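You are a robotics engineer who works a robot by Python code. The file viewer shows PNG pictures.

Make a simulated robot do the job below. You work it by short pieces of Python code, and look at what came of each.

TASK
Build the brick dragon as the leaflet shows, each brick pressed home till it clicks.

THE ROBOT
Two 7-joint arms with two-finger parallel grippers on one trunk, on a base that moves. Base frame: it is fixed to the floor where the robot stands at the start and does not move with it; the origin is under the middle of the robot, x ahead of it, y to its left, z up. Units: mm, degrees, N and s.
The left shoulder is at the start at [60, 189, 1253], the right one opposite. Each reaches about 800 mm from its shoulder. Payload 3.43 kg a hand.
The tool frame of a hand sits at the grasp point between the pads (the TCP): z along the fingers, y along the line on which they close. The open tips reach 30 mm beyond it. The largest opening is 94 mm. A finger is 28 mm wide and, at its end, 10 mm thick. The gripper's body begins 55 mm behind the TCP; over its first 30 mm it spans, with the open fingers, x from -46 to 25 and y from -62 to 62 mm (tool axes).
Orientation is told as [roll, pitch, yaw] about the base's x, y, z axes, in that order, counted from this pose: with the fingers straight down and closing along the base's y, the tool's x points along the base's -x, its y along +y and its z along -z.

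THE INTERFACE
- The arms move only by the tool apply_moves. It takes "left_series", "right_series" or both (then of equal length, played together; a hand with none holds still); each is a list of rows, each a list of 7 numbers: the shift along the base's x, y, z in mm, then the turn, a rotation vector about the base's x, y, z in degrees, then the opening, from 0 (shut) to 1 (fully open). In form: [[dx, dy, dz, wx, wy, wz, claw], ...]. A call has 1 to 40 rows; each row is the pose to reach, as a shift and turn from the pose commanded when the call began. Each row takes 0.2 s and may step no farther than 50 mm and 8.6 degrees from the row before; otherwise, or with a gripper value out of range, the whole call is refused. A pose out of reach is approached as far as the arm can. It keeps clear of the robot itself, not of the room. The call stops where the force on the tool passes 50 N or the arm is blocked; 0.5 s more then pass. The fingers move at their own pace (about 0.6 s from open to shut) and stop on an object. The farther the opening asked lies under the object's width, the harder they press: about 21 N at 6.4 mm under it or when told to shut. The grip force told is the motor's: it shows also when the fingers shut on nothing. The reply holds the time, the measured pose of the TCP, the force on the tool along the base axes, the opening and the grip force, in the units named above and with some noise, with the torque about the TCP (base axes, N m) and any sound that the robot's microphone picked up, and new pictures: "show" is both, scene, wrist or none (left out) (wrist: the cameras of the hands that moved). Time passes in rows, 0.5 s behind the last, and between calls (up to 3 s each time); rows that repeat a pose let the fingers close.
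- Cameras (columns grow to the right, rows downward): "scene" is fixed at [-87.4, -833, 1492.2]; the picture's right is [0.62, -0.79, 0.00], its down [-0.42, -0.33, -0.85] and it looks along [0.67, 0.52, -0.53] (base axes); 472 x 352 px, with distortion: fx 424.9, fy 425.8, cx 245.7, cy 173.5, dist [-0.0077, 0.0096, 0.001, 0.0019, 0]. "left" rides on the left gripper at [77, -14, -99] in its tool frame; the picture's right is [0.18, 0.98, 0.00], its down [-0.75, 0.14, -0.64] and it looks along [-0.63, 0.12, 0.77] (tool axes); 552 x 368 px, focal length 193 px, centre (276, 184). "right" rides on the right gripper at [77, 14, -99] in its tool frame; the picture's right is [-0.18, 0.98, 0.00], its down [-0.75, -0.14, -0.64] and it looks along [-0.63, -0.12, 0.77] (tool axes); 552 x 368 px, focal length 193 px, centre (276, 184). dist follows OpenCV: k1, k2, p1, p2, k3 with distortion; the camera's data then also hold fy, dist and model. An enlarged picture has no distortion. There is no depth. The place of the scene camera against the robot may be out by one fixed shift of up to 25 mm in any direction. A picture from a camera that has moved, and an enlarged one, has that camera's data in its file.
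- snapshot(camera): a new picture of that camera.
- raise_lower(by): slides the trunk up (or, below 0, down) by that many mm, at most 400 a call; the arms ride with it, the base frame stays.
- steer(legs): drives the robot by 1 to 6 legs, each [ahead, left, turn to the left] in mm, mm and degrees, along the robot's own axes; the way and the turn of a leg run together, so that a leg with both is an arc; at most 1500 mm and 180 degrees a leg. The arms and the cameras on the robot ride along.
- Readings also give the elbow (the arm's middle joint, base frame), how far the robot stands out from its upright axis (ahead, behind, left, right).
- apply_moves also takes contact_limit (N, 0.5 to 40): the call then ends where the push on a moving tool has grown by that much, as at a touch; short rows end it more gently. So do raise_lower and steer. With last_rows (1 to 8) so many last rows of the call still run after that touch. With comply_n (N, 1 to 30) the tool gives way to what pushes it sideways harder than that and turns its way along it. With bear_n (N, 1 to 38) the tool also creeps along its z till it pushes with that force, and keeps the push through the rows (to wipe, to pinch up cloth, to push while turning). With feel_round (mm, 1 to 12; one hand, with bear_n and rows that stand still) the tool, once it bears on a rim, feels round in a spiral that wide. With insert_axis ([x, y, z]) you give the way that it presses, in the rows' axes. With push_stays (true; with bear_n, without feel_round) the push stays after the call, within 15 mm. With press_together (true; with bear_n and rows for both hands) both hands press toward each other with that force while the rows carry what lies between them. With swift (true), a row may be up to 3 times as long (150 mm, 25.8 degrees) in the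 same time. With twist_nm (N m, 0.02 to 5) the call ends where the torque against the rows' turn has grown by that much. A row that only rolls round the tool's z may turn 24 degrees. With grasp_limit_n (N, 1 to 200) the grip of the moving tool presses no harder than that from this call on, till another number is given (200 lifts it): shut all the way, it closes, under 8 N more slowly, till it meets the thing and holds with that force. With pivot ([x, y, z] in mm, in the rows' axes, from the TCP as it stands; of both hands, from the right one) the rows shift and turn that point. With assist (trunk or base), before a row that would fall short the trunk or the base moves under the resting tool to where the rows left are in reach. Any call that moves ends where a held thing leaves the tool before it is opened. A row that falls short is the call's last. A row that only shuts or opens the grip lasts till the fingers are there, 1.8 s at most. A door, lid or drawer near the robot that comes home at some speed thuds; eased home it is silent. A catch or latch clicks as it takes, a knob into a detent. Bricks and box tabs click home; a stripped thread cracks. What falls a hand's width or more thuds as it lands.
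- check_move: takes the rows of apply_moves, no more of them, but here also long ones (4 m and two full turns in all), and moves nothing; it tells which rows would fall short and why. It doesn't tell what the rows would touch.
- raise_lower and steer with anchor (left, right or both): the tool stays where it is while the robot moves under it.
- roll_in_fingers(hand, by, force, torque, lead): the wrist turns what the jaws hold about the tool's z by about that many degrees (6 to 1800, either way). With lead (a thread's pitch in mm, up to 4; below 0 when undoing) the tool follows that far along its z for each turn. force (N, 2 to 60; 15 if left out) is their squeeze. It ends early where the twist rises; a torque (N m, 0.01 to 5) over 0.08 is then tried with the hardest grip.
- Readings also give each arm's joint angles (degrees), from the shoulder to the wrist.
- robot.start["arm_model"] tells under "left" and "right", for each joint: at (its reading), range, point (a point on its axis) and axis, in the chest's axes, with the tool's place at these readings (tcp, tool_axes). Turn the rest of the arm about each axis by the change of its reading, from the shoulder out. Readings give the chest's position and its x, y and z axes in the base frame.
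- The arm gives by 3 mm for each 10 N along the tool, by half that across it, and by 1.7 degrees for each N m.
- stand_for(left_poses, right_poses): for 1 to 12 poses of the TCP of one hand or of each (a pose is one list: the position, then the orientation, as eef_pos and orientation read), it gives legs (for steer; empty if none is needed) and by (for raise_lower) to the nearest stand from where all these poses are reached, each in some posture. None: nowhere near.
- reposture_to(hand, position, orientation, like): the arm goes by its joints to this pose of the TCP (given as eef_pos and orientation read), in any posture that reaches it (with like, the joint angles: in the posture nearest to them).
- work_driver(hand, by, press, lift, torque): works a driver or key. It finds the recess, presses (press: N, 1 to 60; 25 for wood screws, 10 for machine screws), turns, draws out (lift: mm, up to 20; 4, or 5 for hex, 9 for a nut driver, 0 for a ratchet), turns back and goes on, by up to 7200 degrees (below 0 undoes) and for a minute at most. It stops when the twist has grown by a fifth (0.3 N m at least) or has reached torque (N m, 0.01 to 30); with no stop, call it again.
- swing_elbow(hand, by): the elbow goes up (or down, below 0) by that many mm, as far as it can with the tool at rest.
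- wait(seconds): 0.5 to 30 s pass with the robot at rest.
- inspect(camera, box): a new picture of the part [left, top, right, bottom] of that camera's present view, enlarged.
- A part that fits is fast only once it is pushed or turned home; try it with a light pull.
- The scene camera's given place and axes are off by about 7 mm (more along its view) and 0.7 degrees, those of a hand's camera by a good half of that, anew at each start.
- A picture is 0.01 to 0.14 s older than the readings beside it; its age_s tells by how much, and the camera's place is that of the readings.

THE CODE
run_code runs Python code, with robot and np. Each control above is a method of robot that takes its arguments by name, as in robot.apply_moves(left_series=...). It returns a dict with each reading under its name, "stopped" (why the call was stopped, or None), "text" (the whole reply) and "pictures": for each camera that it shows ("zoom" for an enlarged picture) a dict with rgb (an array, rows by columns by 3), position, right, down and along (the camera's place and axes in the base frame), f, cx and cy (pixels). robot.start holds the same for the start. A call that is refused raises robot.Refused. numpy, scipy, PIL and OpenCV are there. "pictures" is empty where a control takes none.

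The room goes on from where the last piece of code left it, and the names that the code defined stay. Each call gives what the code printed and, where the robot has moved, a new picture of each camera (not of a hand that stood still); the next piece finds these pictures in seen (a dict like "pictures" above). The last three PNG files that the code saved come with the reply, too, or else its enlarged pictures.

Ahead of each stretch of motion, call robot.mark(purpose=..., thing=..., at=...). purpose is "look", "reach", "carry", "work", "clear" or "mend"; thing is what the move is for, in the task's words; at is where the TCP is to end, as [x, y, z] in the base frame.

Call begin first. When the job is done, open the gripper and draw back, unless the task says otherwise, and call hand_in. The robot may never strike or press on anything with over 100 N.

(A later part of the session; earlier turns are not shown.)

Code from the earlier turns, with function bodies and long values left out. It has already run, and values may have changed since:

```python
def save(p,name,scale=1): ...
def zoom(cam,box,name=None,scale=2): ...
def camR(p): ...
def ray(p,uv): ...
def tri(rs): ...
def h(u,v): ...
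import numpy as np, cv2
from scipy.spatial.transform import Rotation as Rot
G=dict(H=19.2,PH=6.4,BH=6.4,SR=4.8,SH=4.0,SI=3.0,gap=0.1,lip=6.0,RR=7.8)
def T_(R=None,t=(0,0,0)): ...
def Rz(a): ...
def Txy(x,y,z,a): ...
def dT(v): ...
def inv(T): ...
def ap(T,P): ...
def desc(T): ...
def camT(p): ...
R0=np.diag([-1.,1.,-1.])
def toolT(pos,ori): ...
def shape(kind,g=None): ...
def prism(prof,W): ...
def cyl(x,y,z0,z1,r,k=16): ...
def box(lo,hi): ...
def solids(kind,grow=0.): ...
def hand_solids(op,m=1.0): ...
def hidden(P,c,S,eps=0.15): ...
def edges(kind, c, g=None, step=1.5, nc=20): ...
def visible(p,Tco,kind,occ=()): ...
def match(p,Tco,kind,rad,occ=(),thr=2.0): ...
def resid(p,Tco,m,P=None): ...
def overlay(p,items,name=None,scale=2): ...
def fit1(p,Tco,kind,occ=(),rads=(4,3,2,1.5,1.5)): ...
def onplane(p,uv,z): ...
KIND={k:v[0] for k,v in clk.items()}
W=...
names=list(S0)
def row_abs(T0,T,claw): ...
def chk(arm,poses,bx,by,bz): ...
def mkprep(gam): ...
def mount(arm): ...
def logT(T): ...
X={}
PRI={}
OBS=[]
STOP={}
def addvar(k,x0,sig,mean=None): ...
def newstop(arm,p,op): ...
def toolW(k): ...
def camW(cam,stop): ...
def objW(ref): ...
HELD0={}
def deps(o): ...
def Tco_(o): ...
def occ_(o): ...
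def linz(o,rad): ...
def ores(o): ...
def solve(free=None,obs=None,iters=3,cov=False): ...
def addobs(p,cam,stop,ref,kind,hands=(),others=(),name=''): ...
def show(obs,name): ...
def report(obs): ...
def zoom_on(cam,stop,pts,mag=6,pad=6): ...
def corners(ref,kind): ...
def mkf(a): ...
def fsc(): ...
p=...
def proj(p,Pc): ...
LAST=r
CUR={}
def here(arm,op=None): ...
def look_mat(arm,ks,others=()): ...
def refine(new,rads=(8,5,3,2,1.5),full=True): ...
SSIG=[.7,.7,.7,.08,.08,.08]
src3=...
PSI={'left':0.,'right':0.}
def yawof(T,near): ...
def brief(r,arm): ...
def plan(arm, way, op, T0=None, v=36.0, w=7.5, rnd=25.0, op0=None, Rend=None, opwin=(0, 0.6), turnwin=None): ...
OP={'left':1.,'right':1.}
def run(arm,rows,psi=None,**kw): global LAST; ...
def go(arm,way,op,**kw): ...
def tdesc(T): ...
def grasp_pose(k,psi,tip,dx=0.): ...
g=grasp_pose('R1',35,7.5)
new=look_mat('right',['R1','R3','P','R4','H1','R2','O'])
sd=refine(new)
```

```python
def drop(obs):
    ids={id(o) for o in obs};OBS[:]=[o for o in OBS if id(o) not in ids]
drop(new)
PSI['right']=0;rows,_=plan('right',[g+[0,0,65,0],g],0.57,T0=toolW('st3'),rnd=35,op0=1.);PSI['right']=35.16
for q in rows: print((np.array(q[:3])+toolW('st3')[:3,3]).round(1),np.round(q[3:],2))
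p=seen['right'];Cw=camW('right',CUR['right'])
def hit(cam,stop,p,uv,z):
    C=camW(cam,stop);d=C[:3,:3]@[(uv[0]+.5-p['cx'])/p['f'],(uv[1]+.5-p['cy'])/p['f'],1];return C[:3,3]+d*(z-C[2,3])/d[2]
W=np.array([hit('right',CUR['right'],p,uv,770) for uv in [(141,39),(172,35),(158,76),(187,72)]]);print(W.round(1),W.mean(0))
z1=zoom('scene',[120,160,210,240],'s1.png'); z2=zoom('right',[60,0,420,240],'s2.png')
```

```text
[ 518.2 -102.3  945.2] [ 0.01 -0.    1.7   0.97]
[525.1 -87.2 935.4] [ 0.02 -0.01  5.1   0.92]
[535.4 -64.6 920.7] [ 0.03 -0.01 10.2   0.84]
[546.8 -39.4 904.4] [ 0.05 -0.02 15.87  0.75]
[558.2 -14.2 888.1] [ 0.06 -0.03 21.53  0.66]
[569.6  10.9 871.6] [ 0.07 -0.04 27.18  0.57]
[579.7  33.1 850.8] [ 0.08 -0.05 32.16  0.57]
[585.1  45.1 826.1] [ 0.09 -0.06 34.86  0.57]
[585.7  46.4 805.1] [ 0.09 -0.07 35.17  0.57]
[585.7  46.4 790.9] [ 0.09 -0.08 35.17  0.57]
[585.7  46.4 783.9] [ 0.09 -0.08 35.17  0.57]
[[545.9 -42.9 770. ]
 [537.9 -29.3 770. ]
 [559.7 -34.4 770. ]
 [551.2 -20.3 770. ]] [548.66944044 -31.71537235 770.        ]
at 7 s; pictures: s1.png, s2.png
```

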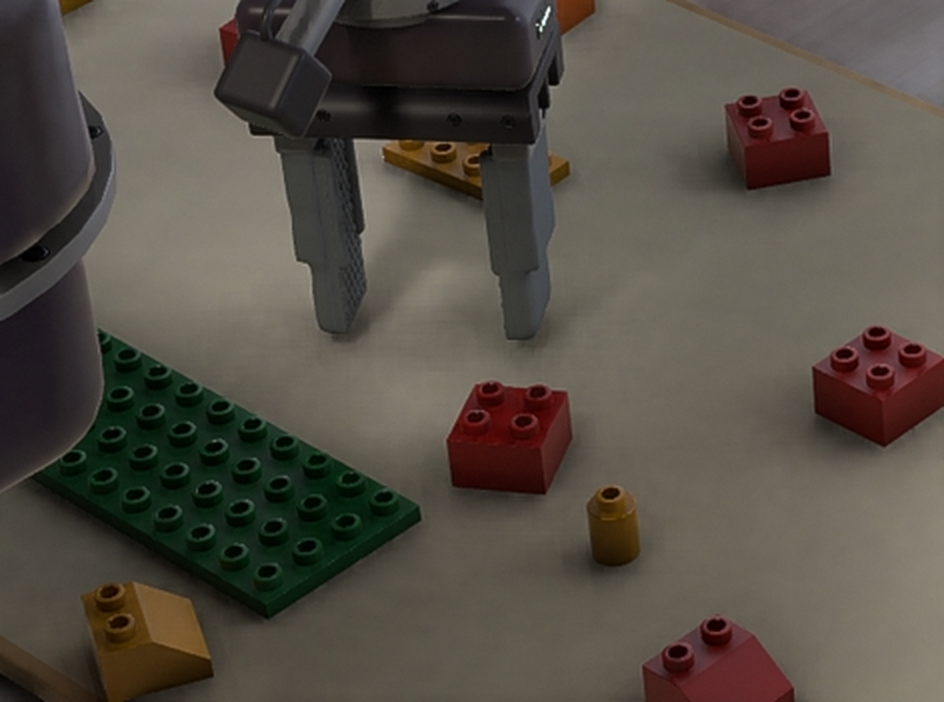

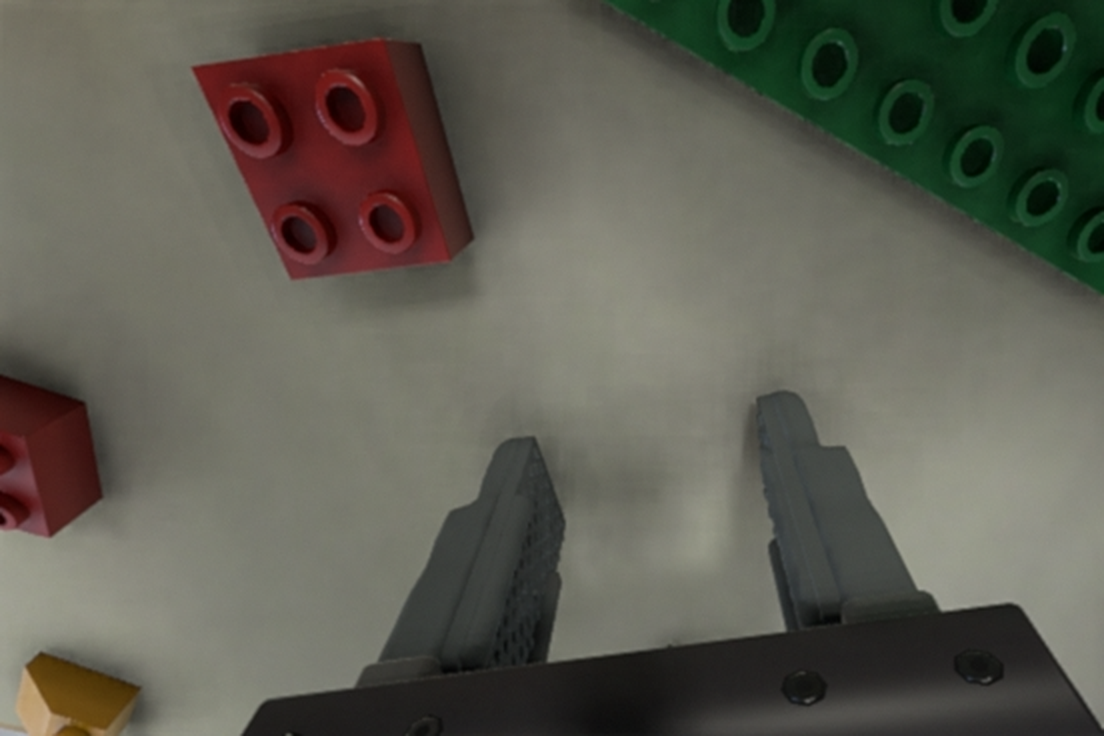

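```python
REF={k:k for k in names}
def remat(k,x0=None,sig=(5,5,3)):
    nk=k+'_%d'%len(X);addvar(nk,X[REF[k]] if x0 is None else x0,sig);KIND[nk]=KIND[k];REF[k]=nk;return nk
k1=remat('R1',[548.7,-31.7,31-90])
new=look_mat('right',[k1,'base','R4'])
for k in [k1,'H1','R4','R3','SA','X1','A','SB','H2']:
    new.append(addobs(zoom_on('scene',None,corners(('mat',k),KIND[k])),'scene',None,('mat',k),KIND[k],[CUR['right']],name=k))
sd=refine(new,rads=(10,8,5,3,2,1.5));print(X[k1],sd[k1],tdesc(toolW(CUR['right'])),X[CUR['right']].round(2),X['right'].round(2),X['z'])
show([new[0]],'o1.png');show([new[1]],'o2.png')
```

```text
right st4 R1_24 n 265 med 0.56 chi 4.0
right st4 R4 n 188 med 0.40 chi 4.4
scene None R1_24 n 317 med 0.29 chi 3.9
scene None H1 n 136 med 0.25 chi 3.6
scene None R4 n 310 med 0.22 chi 3.5
scene None R3 n 312 med 0.22 chi 2.7
scene None SA n 254 med 0.23 chi 3.4
scene None X1 n 227 med 0.22 chi 3.3
scene None A n 510 med 0.23 chi 2.9
scene None SB n 230 med 0.18 chi 2.3
scene None H2 n 133 med 0.27 chi 2.6
[549.41475266 -31.29417268 -59.81211873] [0.46185165 0.34707128 0.09859658] [586.2   45.71 784.35  -0.04  -0.02  34.77] [-1.26 -0.72  0.28  0.05 -0.08  0.33] [ 2.16  3.21 -4.22  0.09  0.04  0.25] [746.69981035]
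at 7 s; pictures: o1.png, o2.png
```

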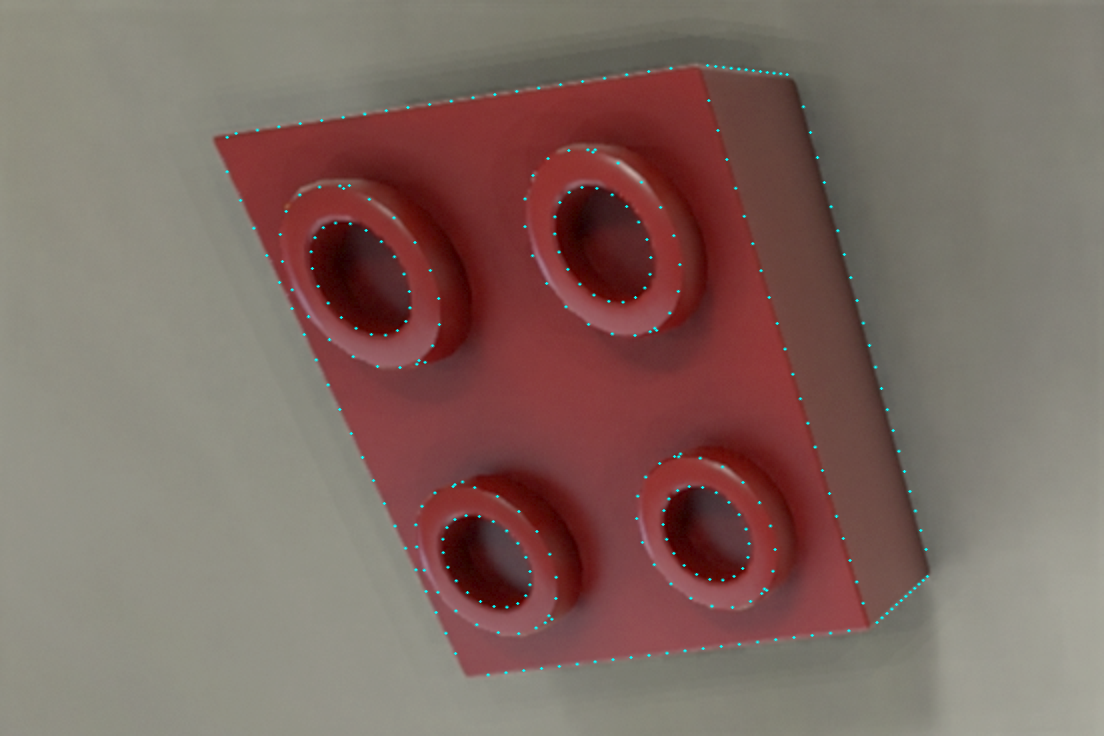

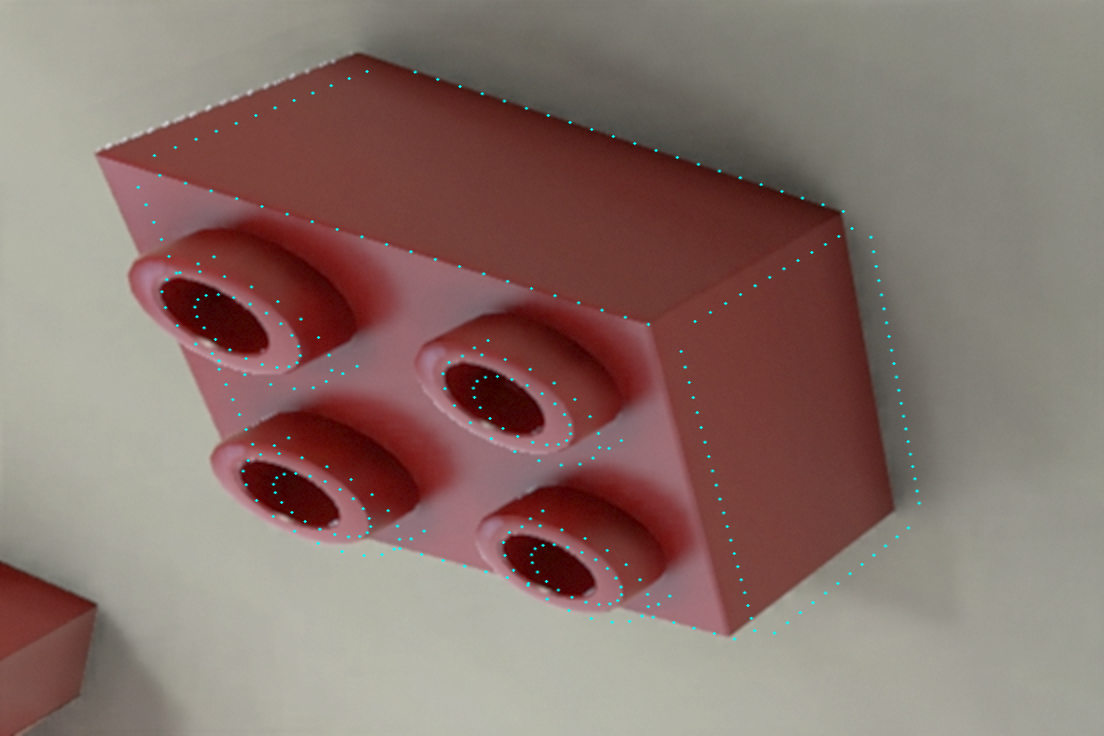

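```python
def inview(cam,stop,ref,kind,hands,others=()):
    p0=robot.start['pictures'][cam];o=dict(p=p0,cam=cam,stop=stop,ref=ref,kind=kind,hands=list(hands),others=list(others))
    P,D,K,ok,uv,c=visible(p0,Tco_(o),kind,occ_(o));return ap(objW(ref),P[ok])
def look(cam,ref,kind,others=(),name='',hands=None,minn=40):
    s=None if cam=='scene' else CUR[cam];hands=([s] if s else list(CUR.values())) if hands is None else hands
    pts=inview(cam,s,ref,kind,hands,others)
    if len(pts)<minn: return []
    p=zoom_on(cam,s,pts,pad=8)
    return [addobs(p,cam,s,ref,kind,hands,others,name=name)] if p else []
def look_mat(arm,ks,others=()): return sum([look(arm,('mat',REF.get(k,k)),KIND[k],others,k) for k in ks],[])
nb=look_mat('right',['base','SB','A'])
new=new[:2]+nb
sd=refine(new,rads=(24,16,10,6,3,2,1.5));print(X[k1],sd[k1],tdesc(toolW(CUR['right'])),X[CUR['right']].round(2),X['right'].round(2),X['z'])
show([new[1]],'o1.png');show([new[2]],'o2.png')
```

```text
right st4 R1_24 n 265 med 0.56 chi 4.4
right st4 R4 n 280 med 0.78 chi 6.7
right st4 base n 1066 med 0.34 chi 3.7
right st4 SB n 205 med 0.43 chi 3.3
[549.72600113 -31.16830291 -59.28834091] [0.46001758 0.34487279 0.0939277 ] [585.85  46.09 783.83   0.01   0.17  35.16] [-1.18 -0.2   0.8  -0.    0.12 -0.06] [ 1.95  3.46 -4.05  0.19  0.14  0.15] [746.60301505]
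at 7 s; pictures: o1.png, o2.png
```

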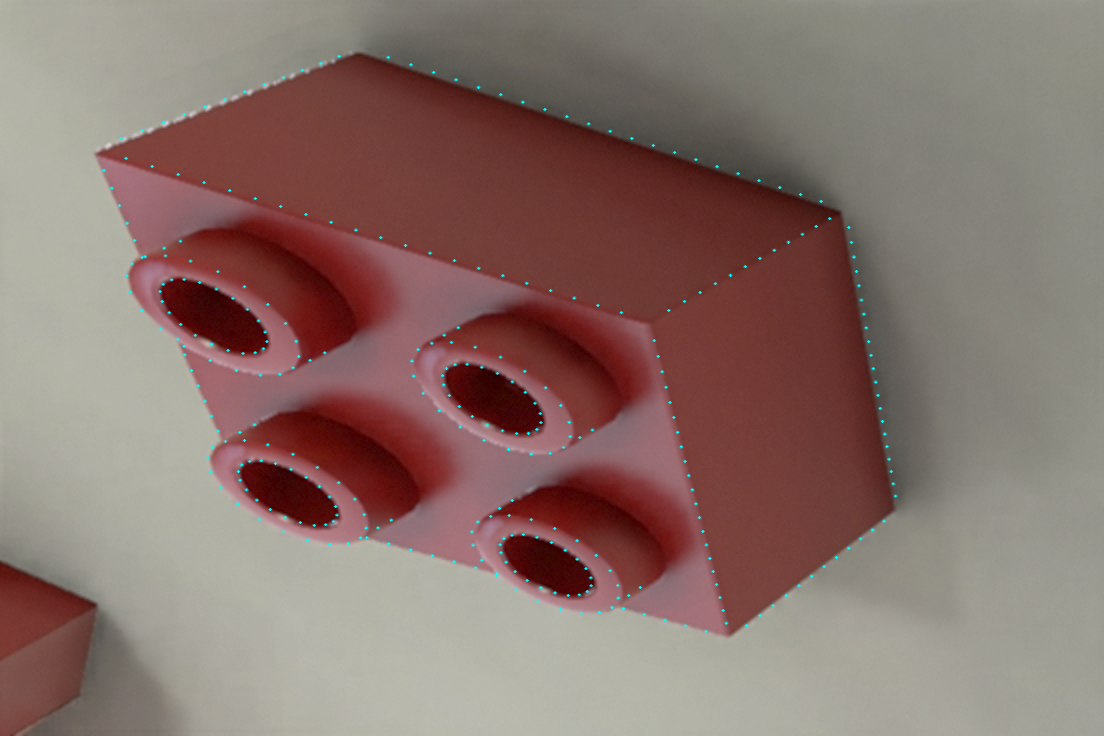

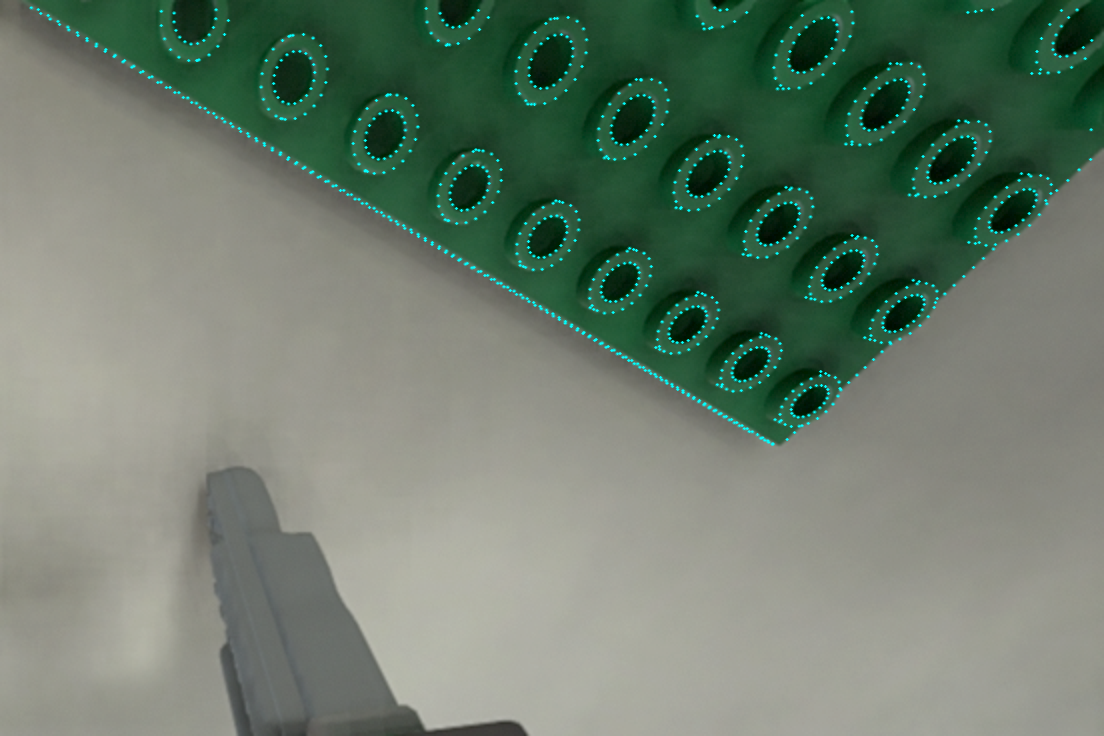

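```python
g=grasp_pose(k1,35,7.5);print(g)
c=toolW(CUR['right'])[:3,3]
robot.mark(purpose='mend',thing='first red 2x2 brick, at its new place',at=[float(x) for x in g[:3]])
go('right',[[c[0],c[1],820,35],g+[0,0,30,0]],0.57,rnd=18,v=30)
here('right');new=look_mat('right',['R1','base','R4','H1','R3'])
sd=refine(new,rads=(24,16,10,6,3,2,1.5));print(tdesc(toolW(CUR['right'])),g,X[CUR['right']].round(2),X['right'].round(2),X['z'])
show([new[0]],'o1.png')
```

```text
[549.72600113 -31.16830291 784.10301505  30.71165909]
7 rows
t 8.5 stopped None pos [549.3, -29.7, 817.2] [0.3, -0.2, 31.0] F [-0.2, -0.6, -0.4] M [-0.01, 0.01, 0.0] open 53.7 grip 0.0
   >> right joints allow a turn about the tool's z of: [170.0, -170.0]
   joints [-27.2, 45.8, 31.1, 96.3, 2.4, 6.5, -6.1] chest [183.0, 1.2, 1174.2]
right st5 R1 n 316 med 0.33 chi 3.5
right st5 base n 2362 med 0.28 chi 6.1
right st5 R4 n 198 med 0.43 chi 2.3
right st5 H1 n 118 med 0.53 chi 2.4
[549.15 -30.54 816.06   0.22  -0.22  30.88] [549.72600113 -31.16830291 784.10301505  30.71165909] [-0.16 -0.46  0.08  0.03  0.08  0.03] [ 2.02  3.54 -4.02  0.22  0.11  0.15] [746.70474449]
at 8 s; pictures: scene, right, o1.png
```

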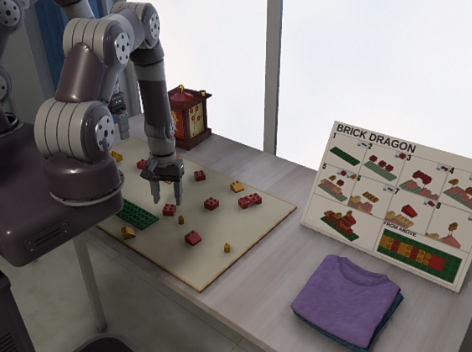

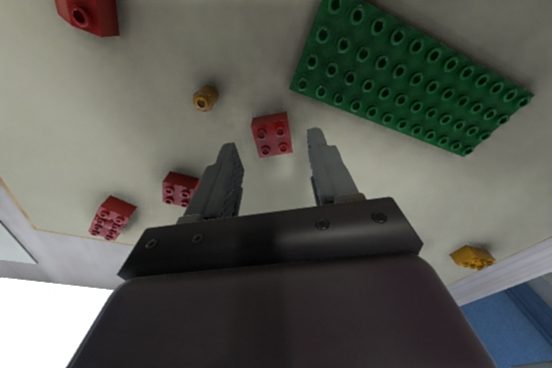

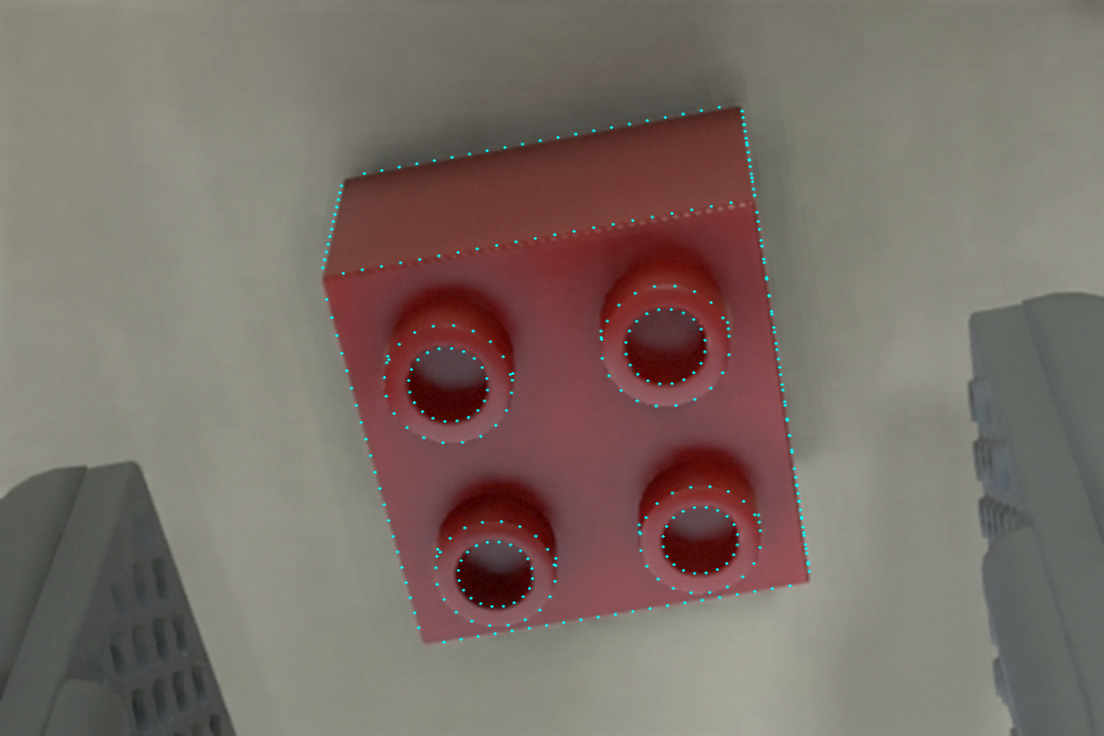

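```python
CMD={'right':T_(Rz(g[3])@R0,g[:3]+[0,0,30]),'left':toolW(CUR['left'])}
def run(arm,rows,psi=None,**kw):
    global LAST
    LAST=robot.apply_moves(**{arm+'_series':rows},**kw);OP[arm]=rows[-1][6]
    q=np.array(rows[-1]);T=CMD[arm];CMD[arm]=T_(Rot.from_rotvec(np.radians(q[3:6])).as_matrix()@T[:3,:3],T[:3,3]+q[:3])
    PSI[arm]=yawof(CMD[arm],PSI[arm] if psi is None else psi)
    brief(LAST,arm);return LAST
def brief(r,arm):
    print('t',r['clock'],'stopped',r['stopped'],'pos',r[arm+'_eef_pos'],r[arm+'_orientation'],'F',r[arm+'_ft_force'],'M',r[arm+'_ft_torque'],'open',r[arm+'_opening'],'grip',r[arm+'_grip_force'])
    known=('clock','left_','right_','trunk travel','robot x','stands out','chest','right joints allow','left joints allow')
    for l in r['text'].split('\n'):
        if not l.startswith(known) or 'mean' in l: print('   >>',l)
def go(arm,way,op,T0=None,tail=(),**kw):
    rows,psi=plan(arm,way,op,T0=CMD[arm] if T0 is None else T0,**kw)
    rows+=[rows[-1][:6]+[o] for o in tail]
    c=robot.check_move(**{arm+'_series':rows})['text']
    if 'every row' not in c: print('CHECK:',c);raise RuntimeError('not in reach')
    print(len(rows),'rows');r=run(arm,rows,psi);print('   joints',r[arm+'_joint angles'],'chest',r['chest position']);return r
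def err(arm):
    A=toolW(CUR[arm]);C=CMD[arm];return np.r_[A[:3,3]-C[:3,3],np.degrees(Rot.from_matrix(A[:3,:3]@C[:3,:3].T).as_rotvec())].round(2)
RC=(24,16,10,6,3,2,1.5)
g=grasp_pose(k1,35,7.5)
robot.mark(purpose='reach',thing='first red 2x2 brick',at=[float(x) for x in g[:3]])
go('right',[g],0.57,v=20)
here('right');new=look_mat('right',['R1','base','R4','H1'])
sd=refine(new,rads=RC);print(tdesc(toolW(CUR['right'])),'err',err('right'),X[CUR['right']].round(2),X['right'].round(2),X['z'])
print('brick in tool',desc(inv(toolW(CUR['right'])@T_(R0))@objW(('mat',k1))))
show([new[0]],'o1.png')
```

```text
4 rows
t 9.7 stopped None pos [546.3, -30.9, 785.2] [0.2, -0.2, 31.0] F [-0.2, -0.8, 0.5] M [0.0, 0.01, 0.01] open 53.7 grip 0.0
   joints [-27.3, 51.2, 32.0, 92.3, 3.3, 4.2, -6.9] chest [183.1, 1.2, 1174.2]
right st6 R1 n 309 med 0.40 chi 4.7
right st6 base n 2257 med 0.27 chi 4.9
right st6 R4 n 77 med 0.30 chi 2.5
right st6 H1 n 123 med 0.45 chi 3.1
[547.09 -31.09 784.36   0.24  -0.15  30.9 ] err [-2.5  -0.1   0.16  0.28 -0.    0.24] [-0.23 -0.39  0.88  0.11  0.09  0.05] [ 2.12  3.6  -4.03  0.25  0.07  0.14] [746.92657832]
brick in tool [  2.05  -1.26 -37.44  -0.14  -0.24 -90.26]
at 10 s; pictures: scene, right, o1.png
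```

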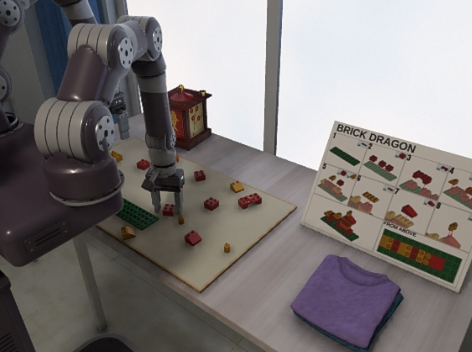

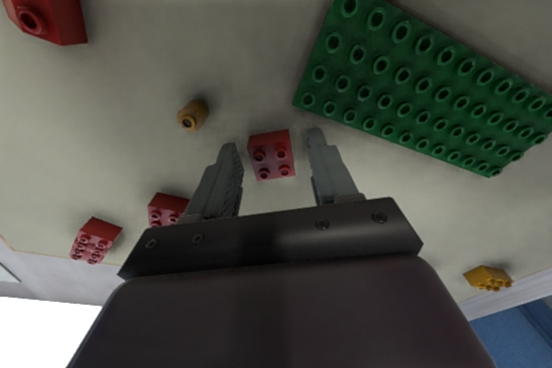

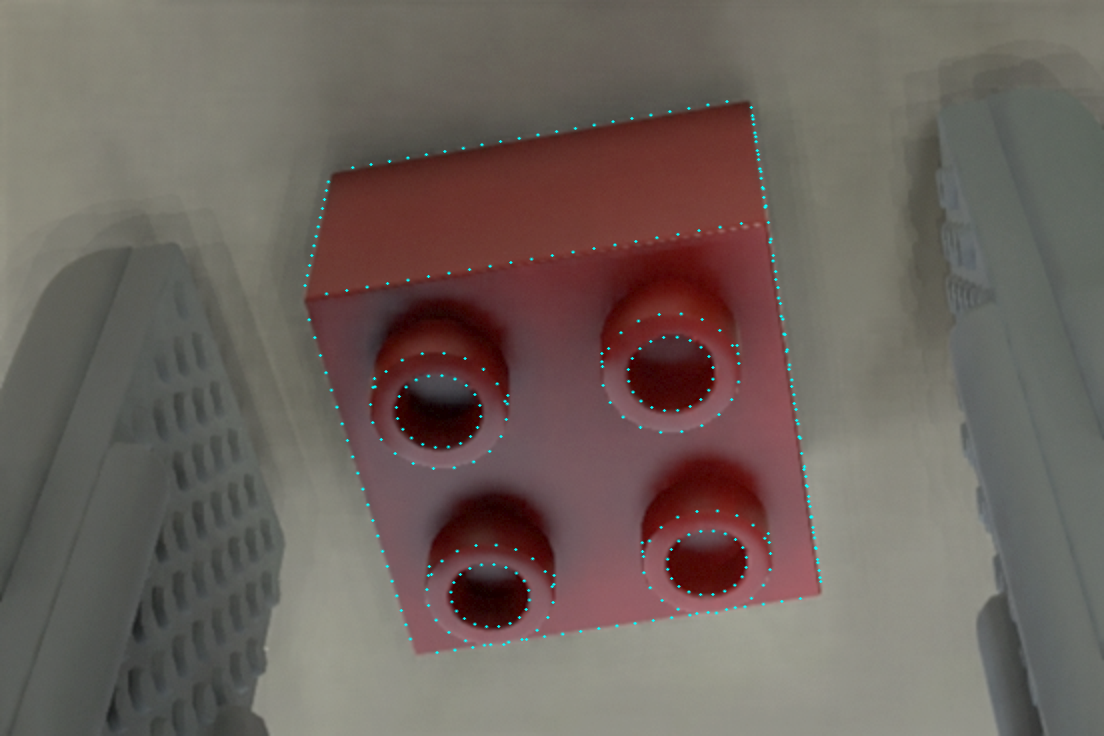

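```python
def vis_pose(arm,ks,full=False):
    here(arm);new=look_mat(arm,ks);sd=refine(new,rads=RC,full=full);print(tdesc(toolW(CUR[arm])),'err',err(arm));return new
print(robot.check_move(right_series=[[0,0,0,0,0,0,.57]])['text'])
r=robot.wait(seconds=1.0);LAST=r;brief(r,'right');print(r['right_joint angles'],r['chest position'],r['chest axes'])
new=vis_pose('right',['R1','base'])
```

```text
every row is in reach
t 10.7 stopped None pos [546.2, -31.0, 785.6] [0.2, -0.2, 31.0] F [-0.1, -0.4, 0.1] M [-0.02, -0.02, 0.03] open 53.7 grip 0.0
   >> left_mean force: [0.0, 0.17, 0.01]
   >> right_mean force: [-0.21, -0.06, 0.27]
[-27.3, 51.1, 32.1, 92.4, 3.3, 4.2, -7.0] [183.1, 1.2, 1174.2] [[1.0, 0.0001, -0.0018], [-0.0001, 1.0, -0.0008], [0.0018, 0.0008, 1.0]]
right st7 R1 n 304 med 0.38 chi 4.6
right st7 base n 2268 med 0.29 chi 5.4
[546.98 -31.15 784.84   0.22  -0.2   30.88] err [-2.61 -0.16  0.64  0.29 -0.06  0.22]
at 11 s; pictures: scene, 236_zoom.png, 237_zoom.png
```

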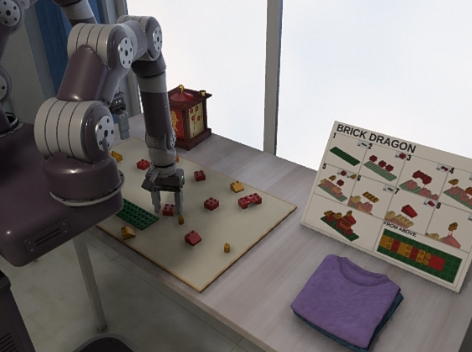

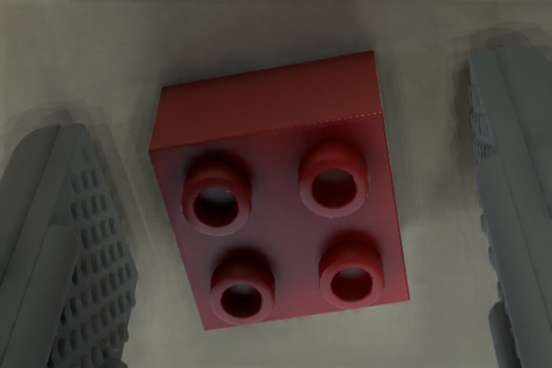

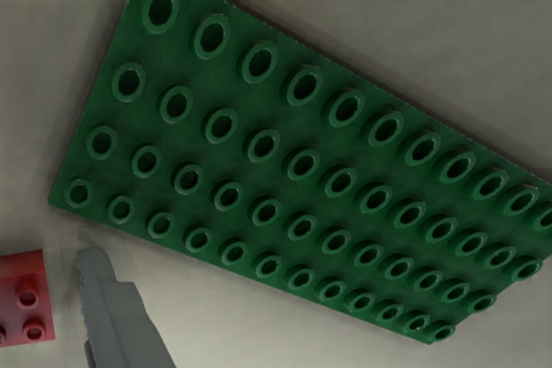

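```python
g=grasp_pose(k1,35,7.5);d=g[:3]-toolW(CUR['right'])[:3,3];print(d)
row=[float(d[0]),float(d[1]),0,0,0,0]
r=run('right',[row+[0.5],row+[0.0]]);print(r['right_joint angles'])
def hold(arm,k,Tw):
    # brick k (world pose Tw at the grasp) becomes a held object
    nk='h%s_%d'%(k,len(X));T=inv(toolW(CUR[arm]))@Tw
    a=np.degrees(np.arctan2(T[1,0],-T[0,0]))
    if KIND[k]!='round':
        m=90 if KIND[k]=='b22' else 180;T=T@Txy(0,0,0,m*np.round(a/m)-a)
    T[1,3]=0;HELD0[nk]=T;addvar(nk,np.zeros(6),[1,1,.5,.5,.5,.7]);KIND[nk]=KIND[k];return nk
def look_held(arm,hk,scene=False):
    ref=('held',hk,CUR[arm]);o=look(arm,ref,KIND[hk],name=hk)
    if scene: o+=look('scene',ref,KIND[hk],name=hk,hands=[CUR[arm]])
    return o
new=vis_pose('right',['base','H1'])
hk=hold('right','R1',objW(('mat',k1)))
nh=look_held('right',hk,True);sd=refine(nh,rads=RC,full=False)
print(X[hk].round(2),sd[hk].round(2),desc(R0_:=T_(R0)@HELD0[hk]@dT(X[hk])),desc(objW(('held',hk,CUR['right']))))
show([nh[0]],'o1.png');show([nh[1]],'o2.png')
```

```text
[ 2.51096918  0.22035876 -0.41613523]
t 11.7 stopped None pos [549.1, -30.6, 785.5] [0.3, 0.0, 30.5] F [-0.1, 0.4, 2.2] M [0.01, 0.02, -0.02] open 30.5 grip 20.9
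[-27.0, 51.5, 31.6, 91.8, 3.0, 5.1, -6.4]
right st8 base n 2194 med 0.21 chi 2.3
right st8 H1 n 118 med 0.64 chi 2.9
[550.2  -30.93 784.78   0.23  -0.2   30.39] err [-1.9  -0.16  0.58  0.3  -0.05 -0.27]
right st8 hR1_29 n 219 med 0.52 chi 2.4
scene None hR1_29 n 192 med 0.29 chi 3.8
[ 0.23  1.31 -0.4  -0.09  0.19 -0.38] [0.05 0.05 0.08 0.1  0.14 0.12] [  0.56  -0.23 -38.26  -0.28  -0.04 -90.38] [550.84 -30.63 746.67  -0.01   0.13 -60.01]
at 12 s; pictures: scene, right, o1.png, o2.png
```

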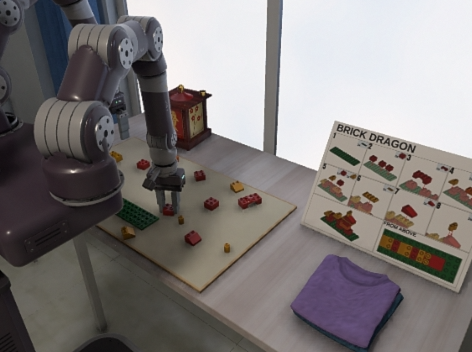

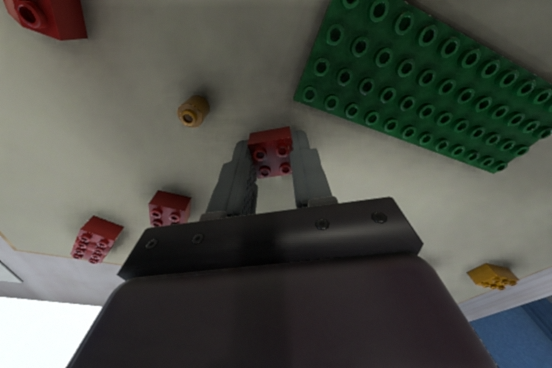

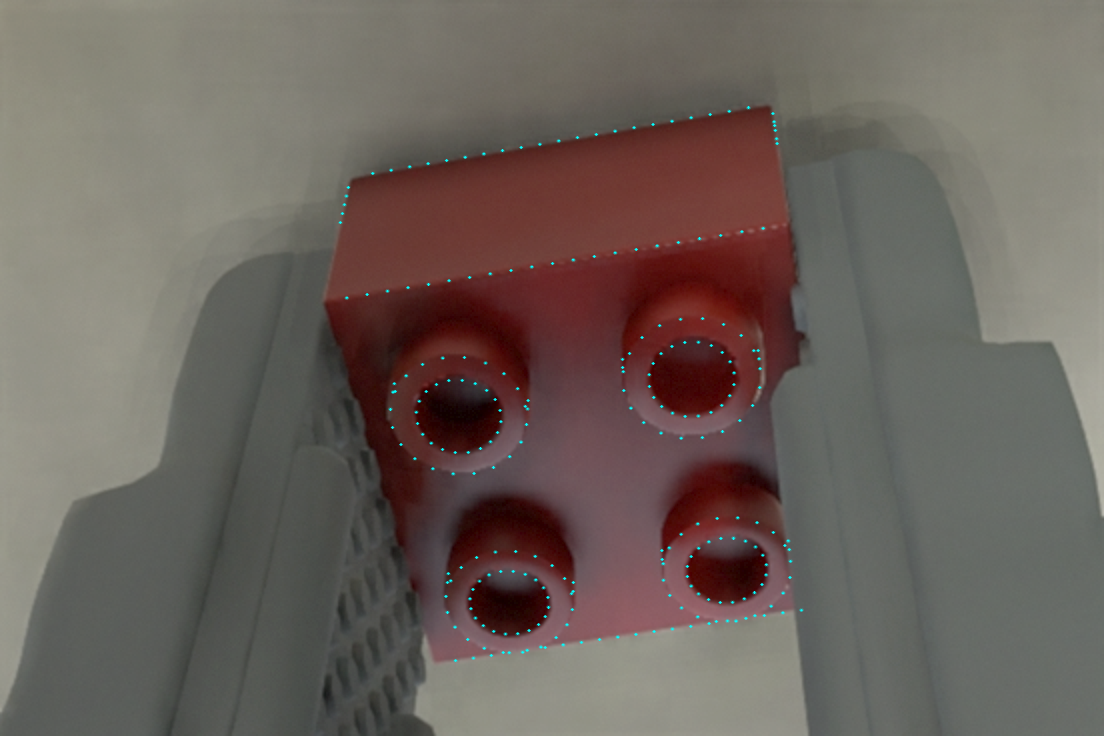

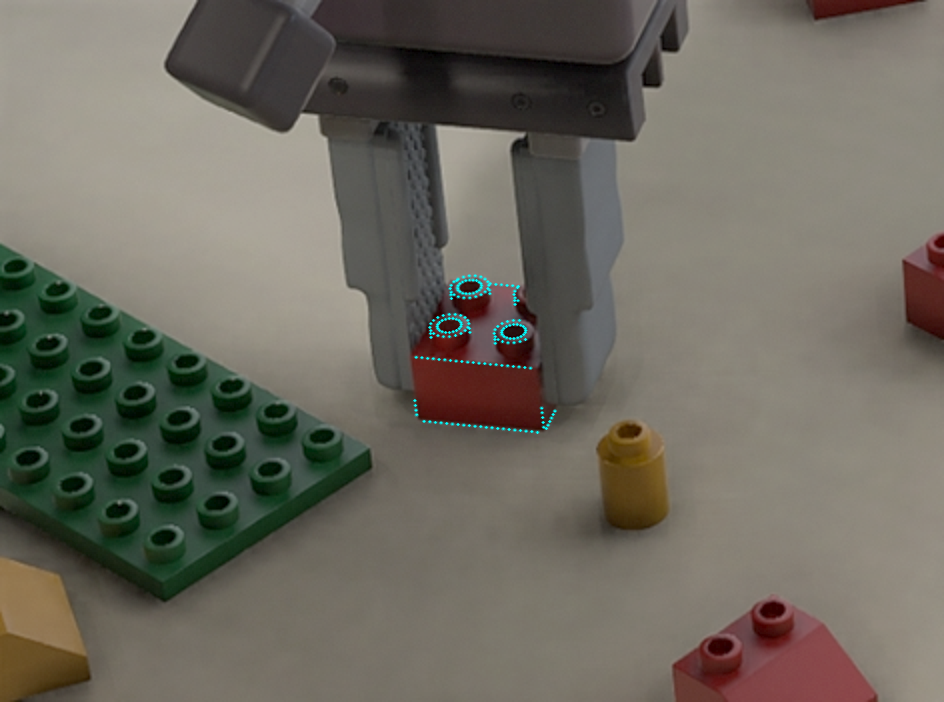

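```python
cl=[o for o in OBS if o['cam']!='scene' and o['stop'] in ('st3','st4','st5','st6','st8','st2') and o.get('L') is not None and o['n']>100]
Ts=[Tco_(o) for o in cl];oc=[occ_(o) for o in cl]
gk2=['H','PH','BH','SR','SH','SI','gap','lip','RR']
for rad in (3,2.5,2):
    Ms=[match(o['p'],T,o['kind'],rad,c,thr=2.5) for o,T,c in zip(cl,Ts,oc)]
    Hs=np.eye(9)*1.;gs=np.zeros(9);keep=[]
    for o,T,m in zip(cl,Ts,Ms):
        r=resid(o['p'],T,m);Jp=np.array([(resid(o['p'],T@dT(np.eye(6)[i]*1e-3),m)-r)/1e-3 for i in range(6)]).T
        Jg=[]
        for a in gk2:
            g_=dict(G);g_[a]+=1e-3;Jg.append((resid(o['p'],T,m,edges(o['kind'],m['c'],g_)[0][m['idx']])-r)/1e-3)
        w=1/np.sqrt(1+(r/.8)**2);Jp*=w[:,None];Jg=np.array(Jg).T*w[:,None];r=r*w
        A=np.linalg.inv(Jp.T@Jp+np.diag([20,20,20,100,100,100]));Bm=Jp.T@Jg
        Hs+=Jg.T@Jg-Bm.T@A@Bm;gs+=Jg.T@r-Bm.T@A@(Jp.T@r);keep.append((A,Bm,Jp.T@r))
    dg=-np.linalg.solve(Hs,gs);G.update({a:G[a]+b for a,b in zip(gk2,dg)})
    Ts=[T@dT(-A@(b+Bm@dg)) for T,(A,Bm,b) in zip(Ts,keep)]
    print({a:round(float(b),2) for a,b in G.items()},np.sqrt(np.diag(np.linalg.inv(Hs))).round(2))
```

```text
{'H': 19.11, 'PH': 6.26, 'BH': 6.76, 'SR': 4.61, 'SH': 4.32, 'SI': 2.95, 'gap': 0.21, 'lip': 7.03, 'RR': 7.72} [0.03 0.07 0.1  0.   0.01 0.   0.01 0.06 0.01]
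{'H': 19.09, 'PH': 6.26, 'BH': 6.81, 'SR': 4.61, 'SH': 4.29, 'SI': 2.97, 'gap': 0.24, 'lip': 7.07, 'RR': 7.75} [0.03 0.06 0.1  0.   0.01 0.   0.01 0.06 0.01]
{'H': 19.08, 'PH': 6.28, 'BH': 6.79, 'SR': 4.61, 'SH': 4.28, 'SI': 2.97, 'gap': 0.25, 'lip': 7.1, 'RR': 7.78} [0.02 0.06 0.1  0.   0.01 0.   0.01 0.06 0.01]
at 12 s; pictures: none, as the robot has not moved
```

```python
G.update(H=19.15,PH=6.35,BH=6.5,SR=4.61,SH=4.3,SI=2.95,gap=0.22,lip=7.05,RR=7.75)
for o in OBS: linz(o,2)
solve()
def slot(col,z,yaw=0,y=0): return Txy((col-5.5)*16,y,z,yaw)
L1,L2,L3,L4,L5,L6=6.4,25.6,44.8,64.0,70.4,89.6
SLOT={'R1':slot(1.5,L1),'R3':slot(5.5,L1),'R4':slot(8.5,L1),'A':slot(3.5,L2),'SA':slot(.5,L2,180),'O':slot(7,L2),'R2':slot(7.5,L3),'SB':slot(3.5,L3,180),'P':slot(7.5,L4),'SH':slot(8,L5),'H1':slot(7,L6,0,8),'H2':slot(7,L6,0,-8)}
PLACED=[]
def target(k,hk,psi):
    Th=HELD0[hk]@dT(X[hk]);best=None
    sy={'b22':(0,90,180,270),'s22':(0,),'s23':(0,)}.get(KIND[k],(0,180))
    Ts=objW(('mat',REF['base']))@SLOT[k]
    if KIND[k]=='round':
        T=Ts@inv(Th);sy=(psi-yawof(T,psi),)
    for a in sy:
        T=Ts@Txy(0,0,0,a)@inv(Th);e=abs(yawof(T,psi)-psi)
        if best is None or e<best[0]: best=(e,T,a)
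    return best[1]
def W4(T,psi,dz=0): return np.r_[T[:3,3]+[0,0,dz],yawof(T,psi)]
def build_occ(skip=None): return [(('on',REF['base'],SLOT[k]),KIND[k]) for k in PLACED if k!=skip]
def look_build(cam,held=None):
    ho=[] if held is None else [(('held',held[1],CUR[held[0]]),KIND[held[1]])]
    out=look(cam,('mat',REF['base']),'base',build_occ()+ho,'base')
    for k in PLACED: out+=look(cam,('on',REF['base'],SLOT[k]),KIND[k],build_occ(k)+ho+[(('mat',REF['base']),'base')],'on'+k,minn=60)
    return out
def rel(arm,k,hk):
    # held brick against its seat, in base axes
    Tb=objW(('held',hk,CUR[arm]));Tt=target(k,hk,PSI[arm]);Ts=Tt@HELD0[hk]@dT(X[hk])
    e=np.r_[Tb[:3,3]-Ts[:3,3],np.degrees(Rot.from_matrix(Tb[:3,:3]@Ts[:3,:3].T).as_rotvec())];print('brick minus seat',e.round(2));return e
def measure(arm,k,hk,scene=True,full=False,extra=()):
    here(arm);hk2='h%s_%d'%(k,len(X));HELD0[hk2]=HELD0[hk]@dT(X[hk]);addvar(hk2,np.zeros(6),HSIG);KIND[hk2]=KIND[k]
    nb=look_build(arm,(arm,hk2))+look_mat(arm,extra);nh=look(arm,('held',hk2,CUR[arm]),KIND[k],build_occ(),hk2)
    refine(nb+nh,rads=RC,full=full)
    print('tool',tdesc(toolW(CUR[arm])),'err',err(arm),'slip',X[hk2].round(2),'plate',X[REF['base']].round(2))
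    e=rel(arm,k,hk2)
    if nb: show([nb[0]],'o1.png')
    if nh: show([nh[0]],'o2.png')
    return hk2,e,nb,nh
HSIG=[.25,.25,.25,.3,.3,.3]
Tt=target('R1',hk,90);w=W4(Tt,90);print(tdesc(Tt));c=W4(CMD['right'],30)
robot.mark(purpose='carry',thing='first red 2x2 brick onto the green plate',at=[float(x) for x in w[:3]])
go('right',[c+[0,0,45,0],w+[0,0,42,0],w+[0,0,8.5,0]],0.0,rnd=20)
hk,e,nb,nh=measure('right','R1',hk,full=True)
```

```text
[475.67 128.1  791.75   0.21  -0.15  91.13]
13 rows
t 14.8 stopped None pos [475.4, 129.6, 800.1] [0.1, 0.1, 91.0] F [0.1, -0.7, -1.4] M [-0.02, 0.02, 0.0] open 30.5 grip 20.9
   joints [-53.9, 54.0, 26.7, 84.4, 0.1, 15.1, -37.2] chest [183.0, 0.3, 1173.9]
right st9 base n 917 med 0.19 chi 1.5
right st9 hR1_31 n 247 med 0.24 chi 0.3
tool [474.26 130.14 800.23   0.15   0.19  91.01] err [-1.41  2.04 -0.01 -0.19  0.15 -0.12] slip [-0.   -0.02  0.01  0.35  0.03  0.  ] plate [476.39  64.51 -89.3 ]
brick minus seat [-1.27  1.77  8.44  0.01 -0.03 -0.13]
at 15 s; pictures: scene, right, o1.png, o2.png
```

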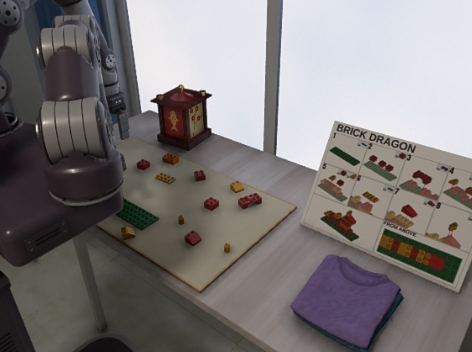

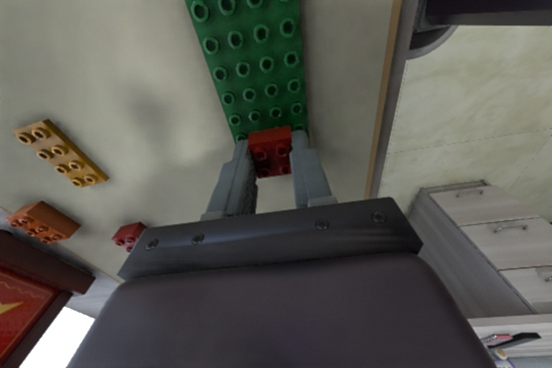

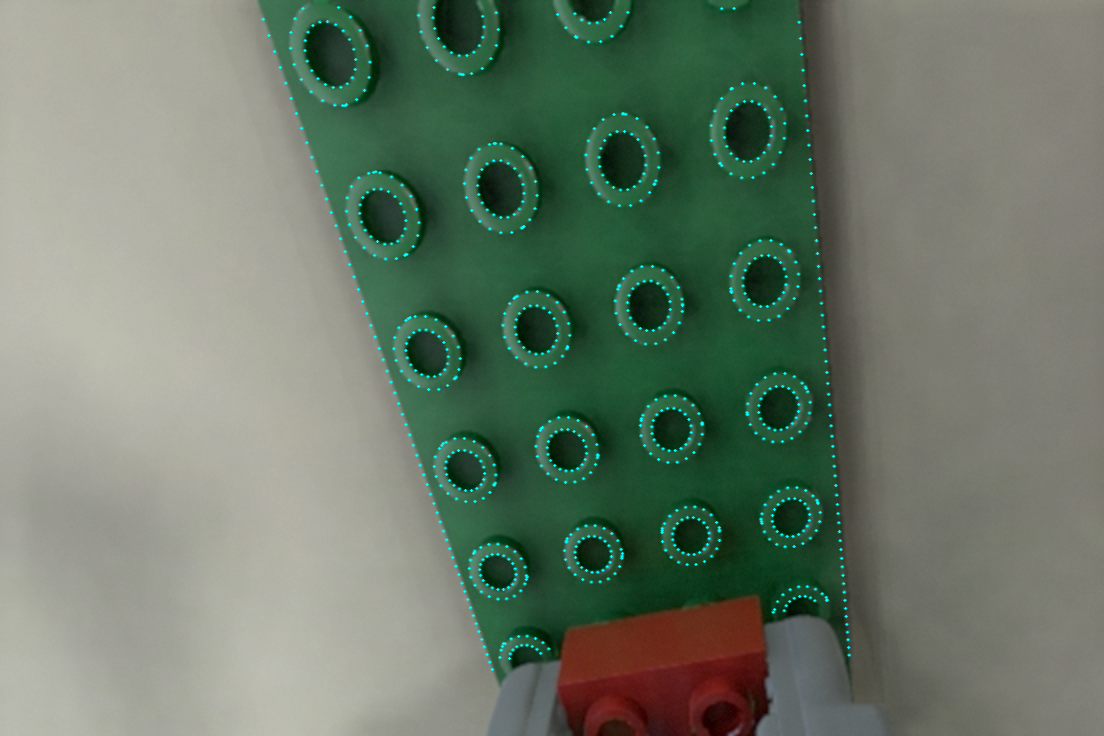

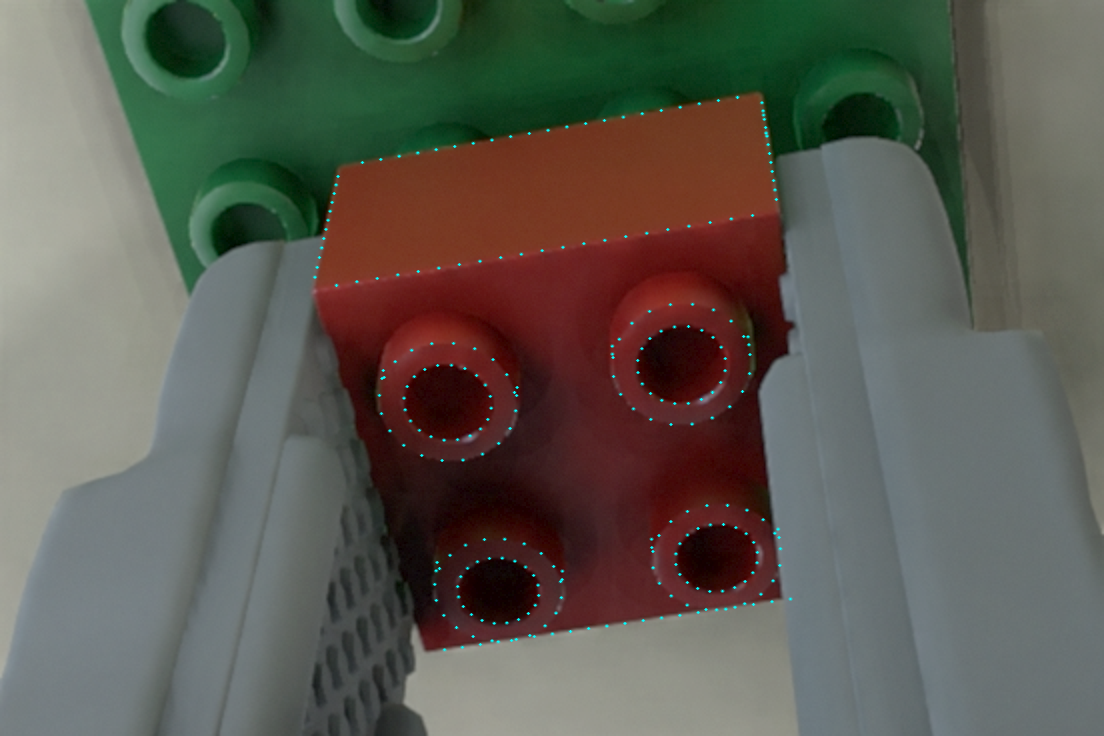

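```python
def nudge(arm,e,zto,rot=True,n=2,**kw):
    d=np.r_[-e[0],-e[1],zto-e[2],0,0,0.]
    if rot:
        d[5]=-e[5]
        if rot==2: d[3:5]=-e[3:5];d[:3]-=np.cross(np.radians(d[3:]),[0,0,-36])
    fr={1:[1],2:[.7,1],3:[.5,.85,1]}[n]
    return run(arm,[[float(x) for x in d*f]+[OP[arm]] for f in fr],**kw)
nudge('right',e,5.6,contact_limit=5)
hk,e,nb,nh=measure('right','R1',hk)
```

```text
t 15.6 stopped None pos [476.5, 128.1, 799.1] [0.1, 0.1, 90.9] F [-0.3, -0.1, -0.2] M [0.0, -0.02, 0.01] open 30.5 grip 20.7
right st10 base n 893 med 0.16 chi 1.7
right st10 hR1_33 n 239 med 0.23 chi 0.2
tool [475.91 127.38 797.24   0.18   0.15  90.93] err [-1.03  1.05 -0.16 -0.15  0.18 -0.32] slip [ 0.01 -0.    0.06  0.15  0.03 -0.02] plate [476.39  64.51 -89.3 ]
brick minus seat [ 0.37 -0.96  5.51  0.2   0.03 -0.21]
at 16 s; pictures: scene, right, o1.png, o2.png
```

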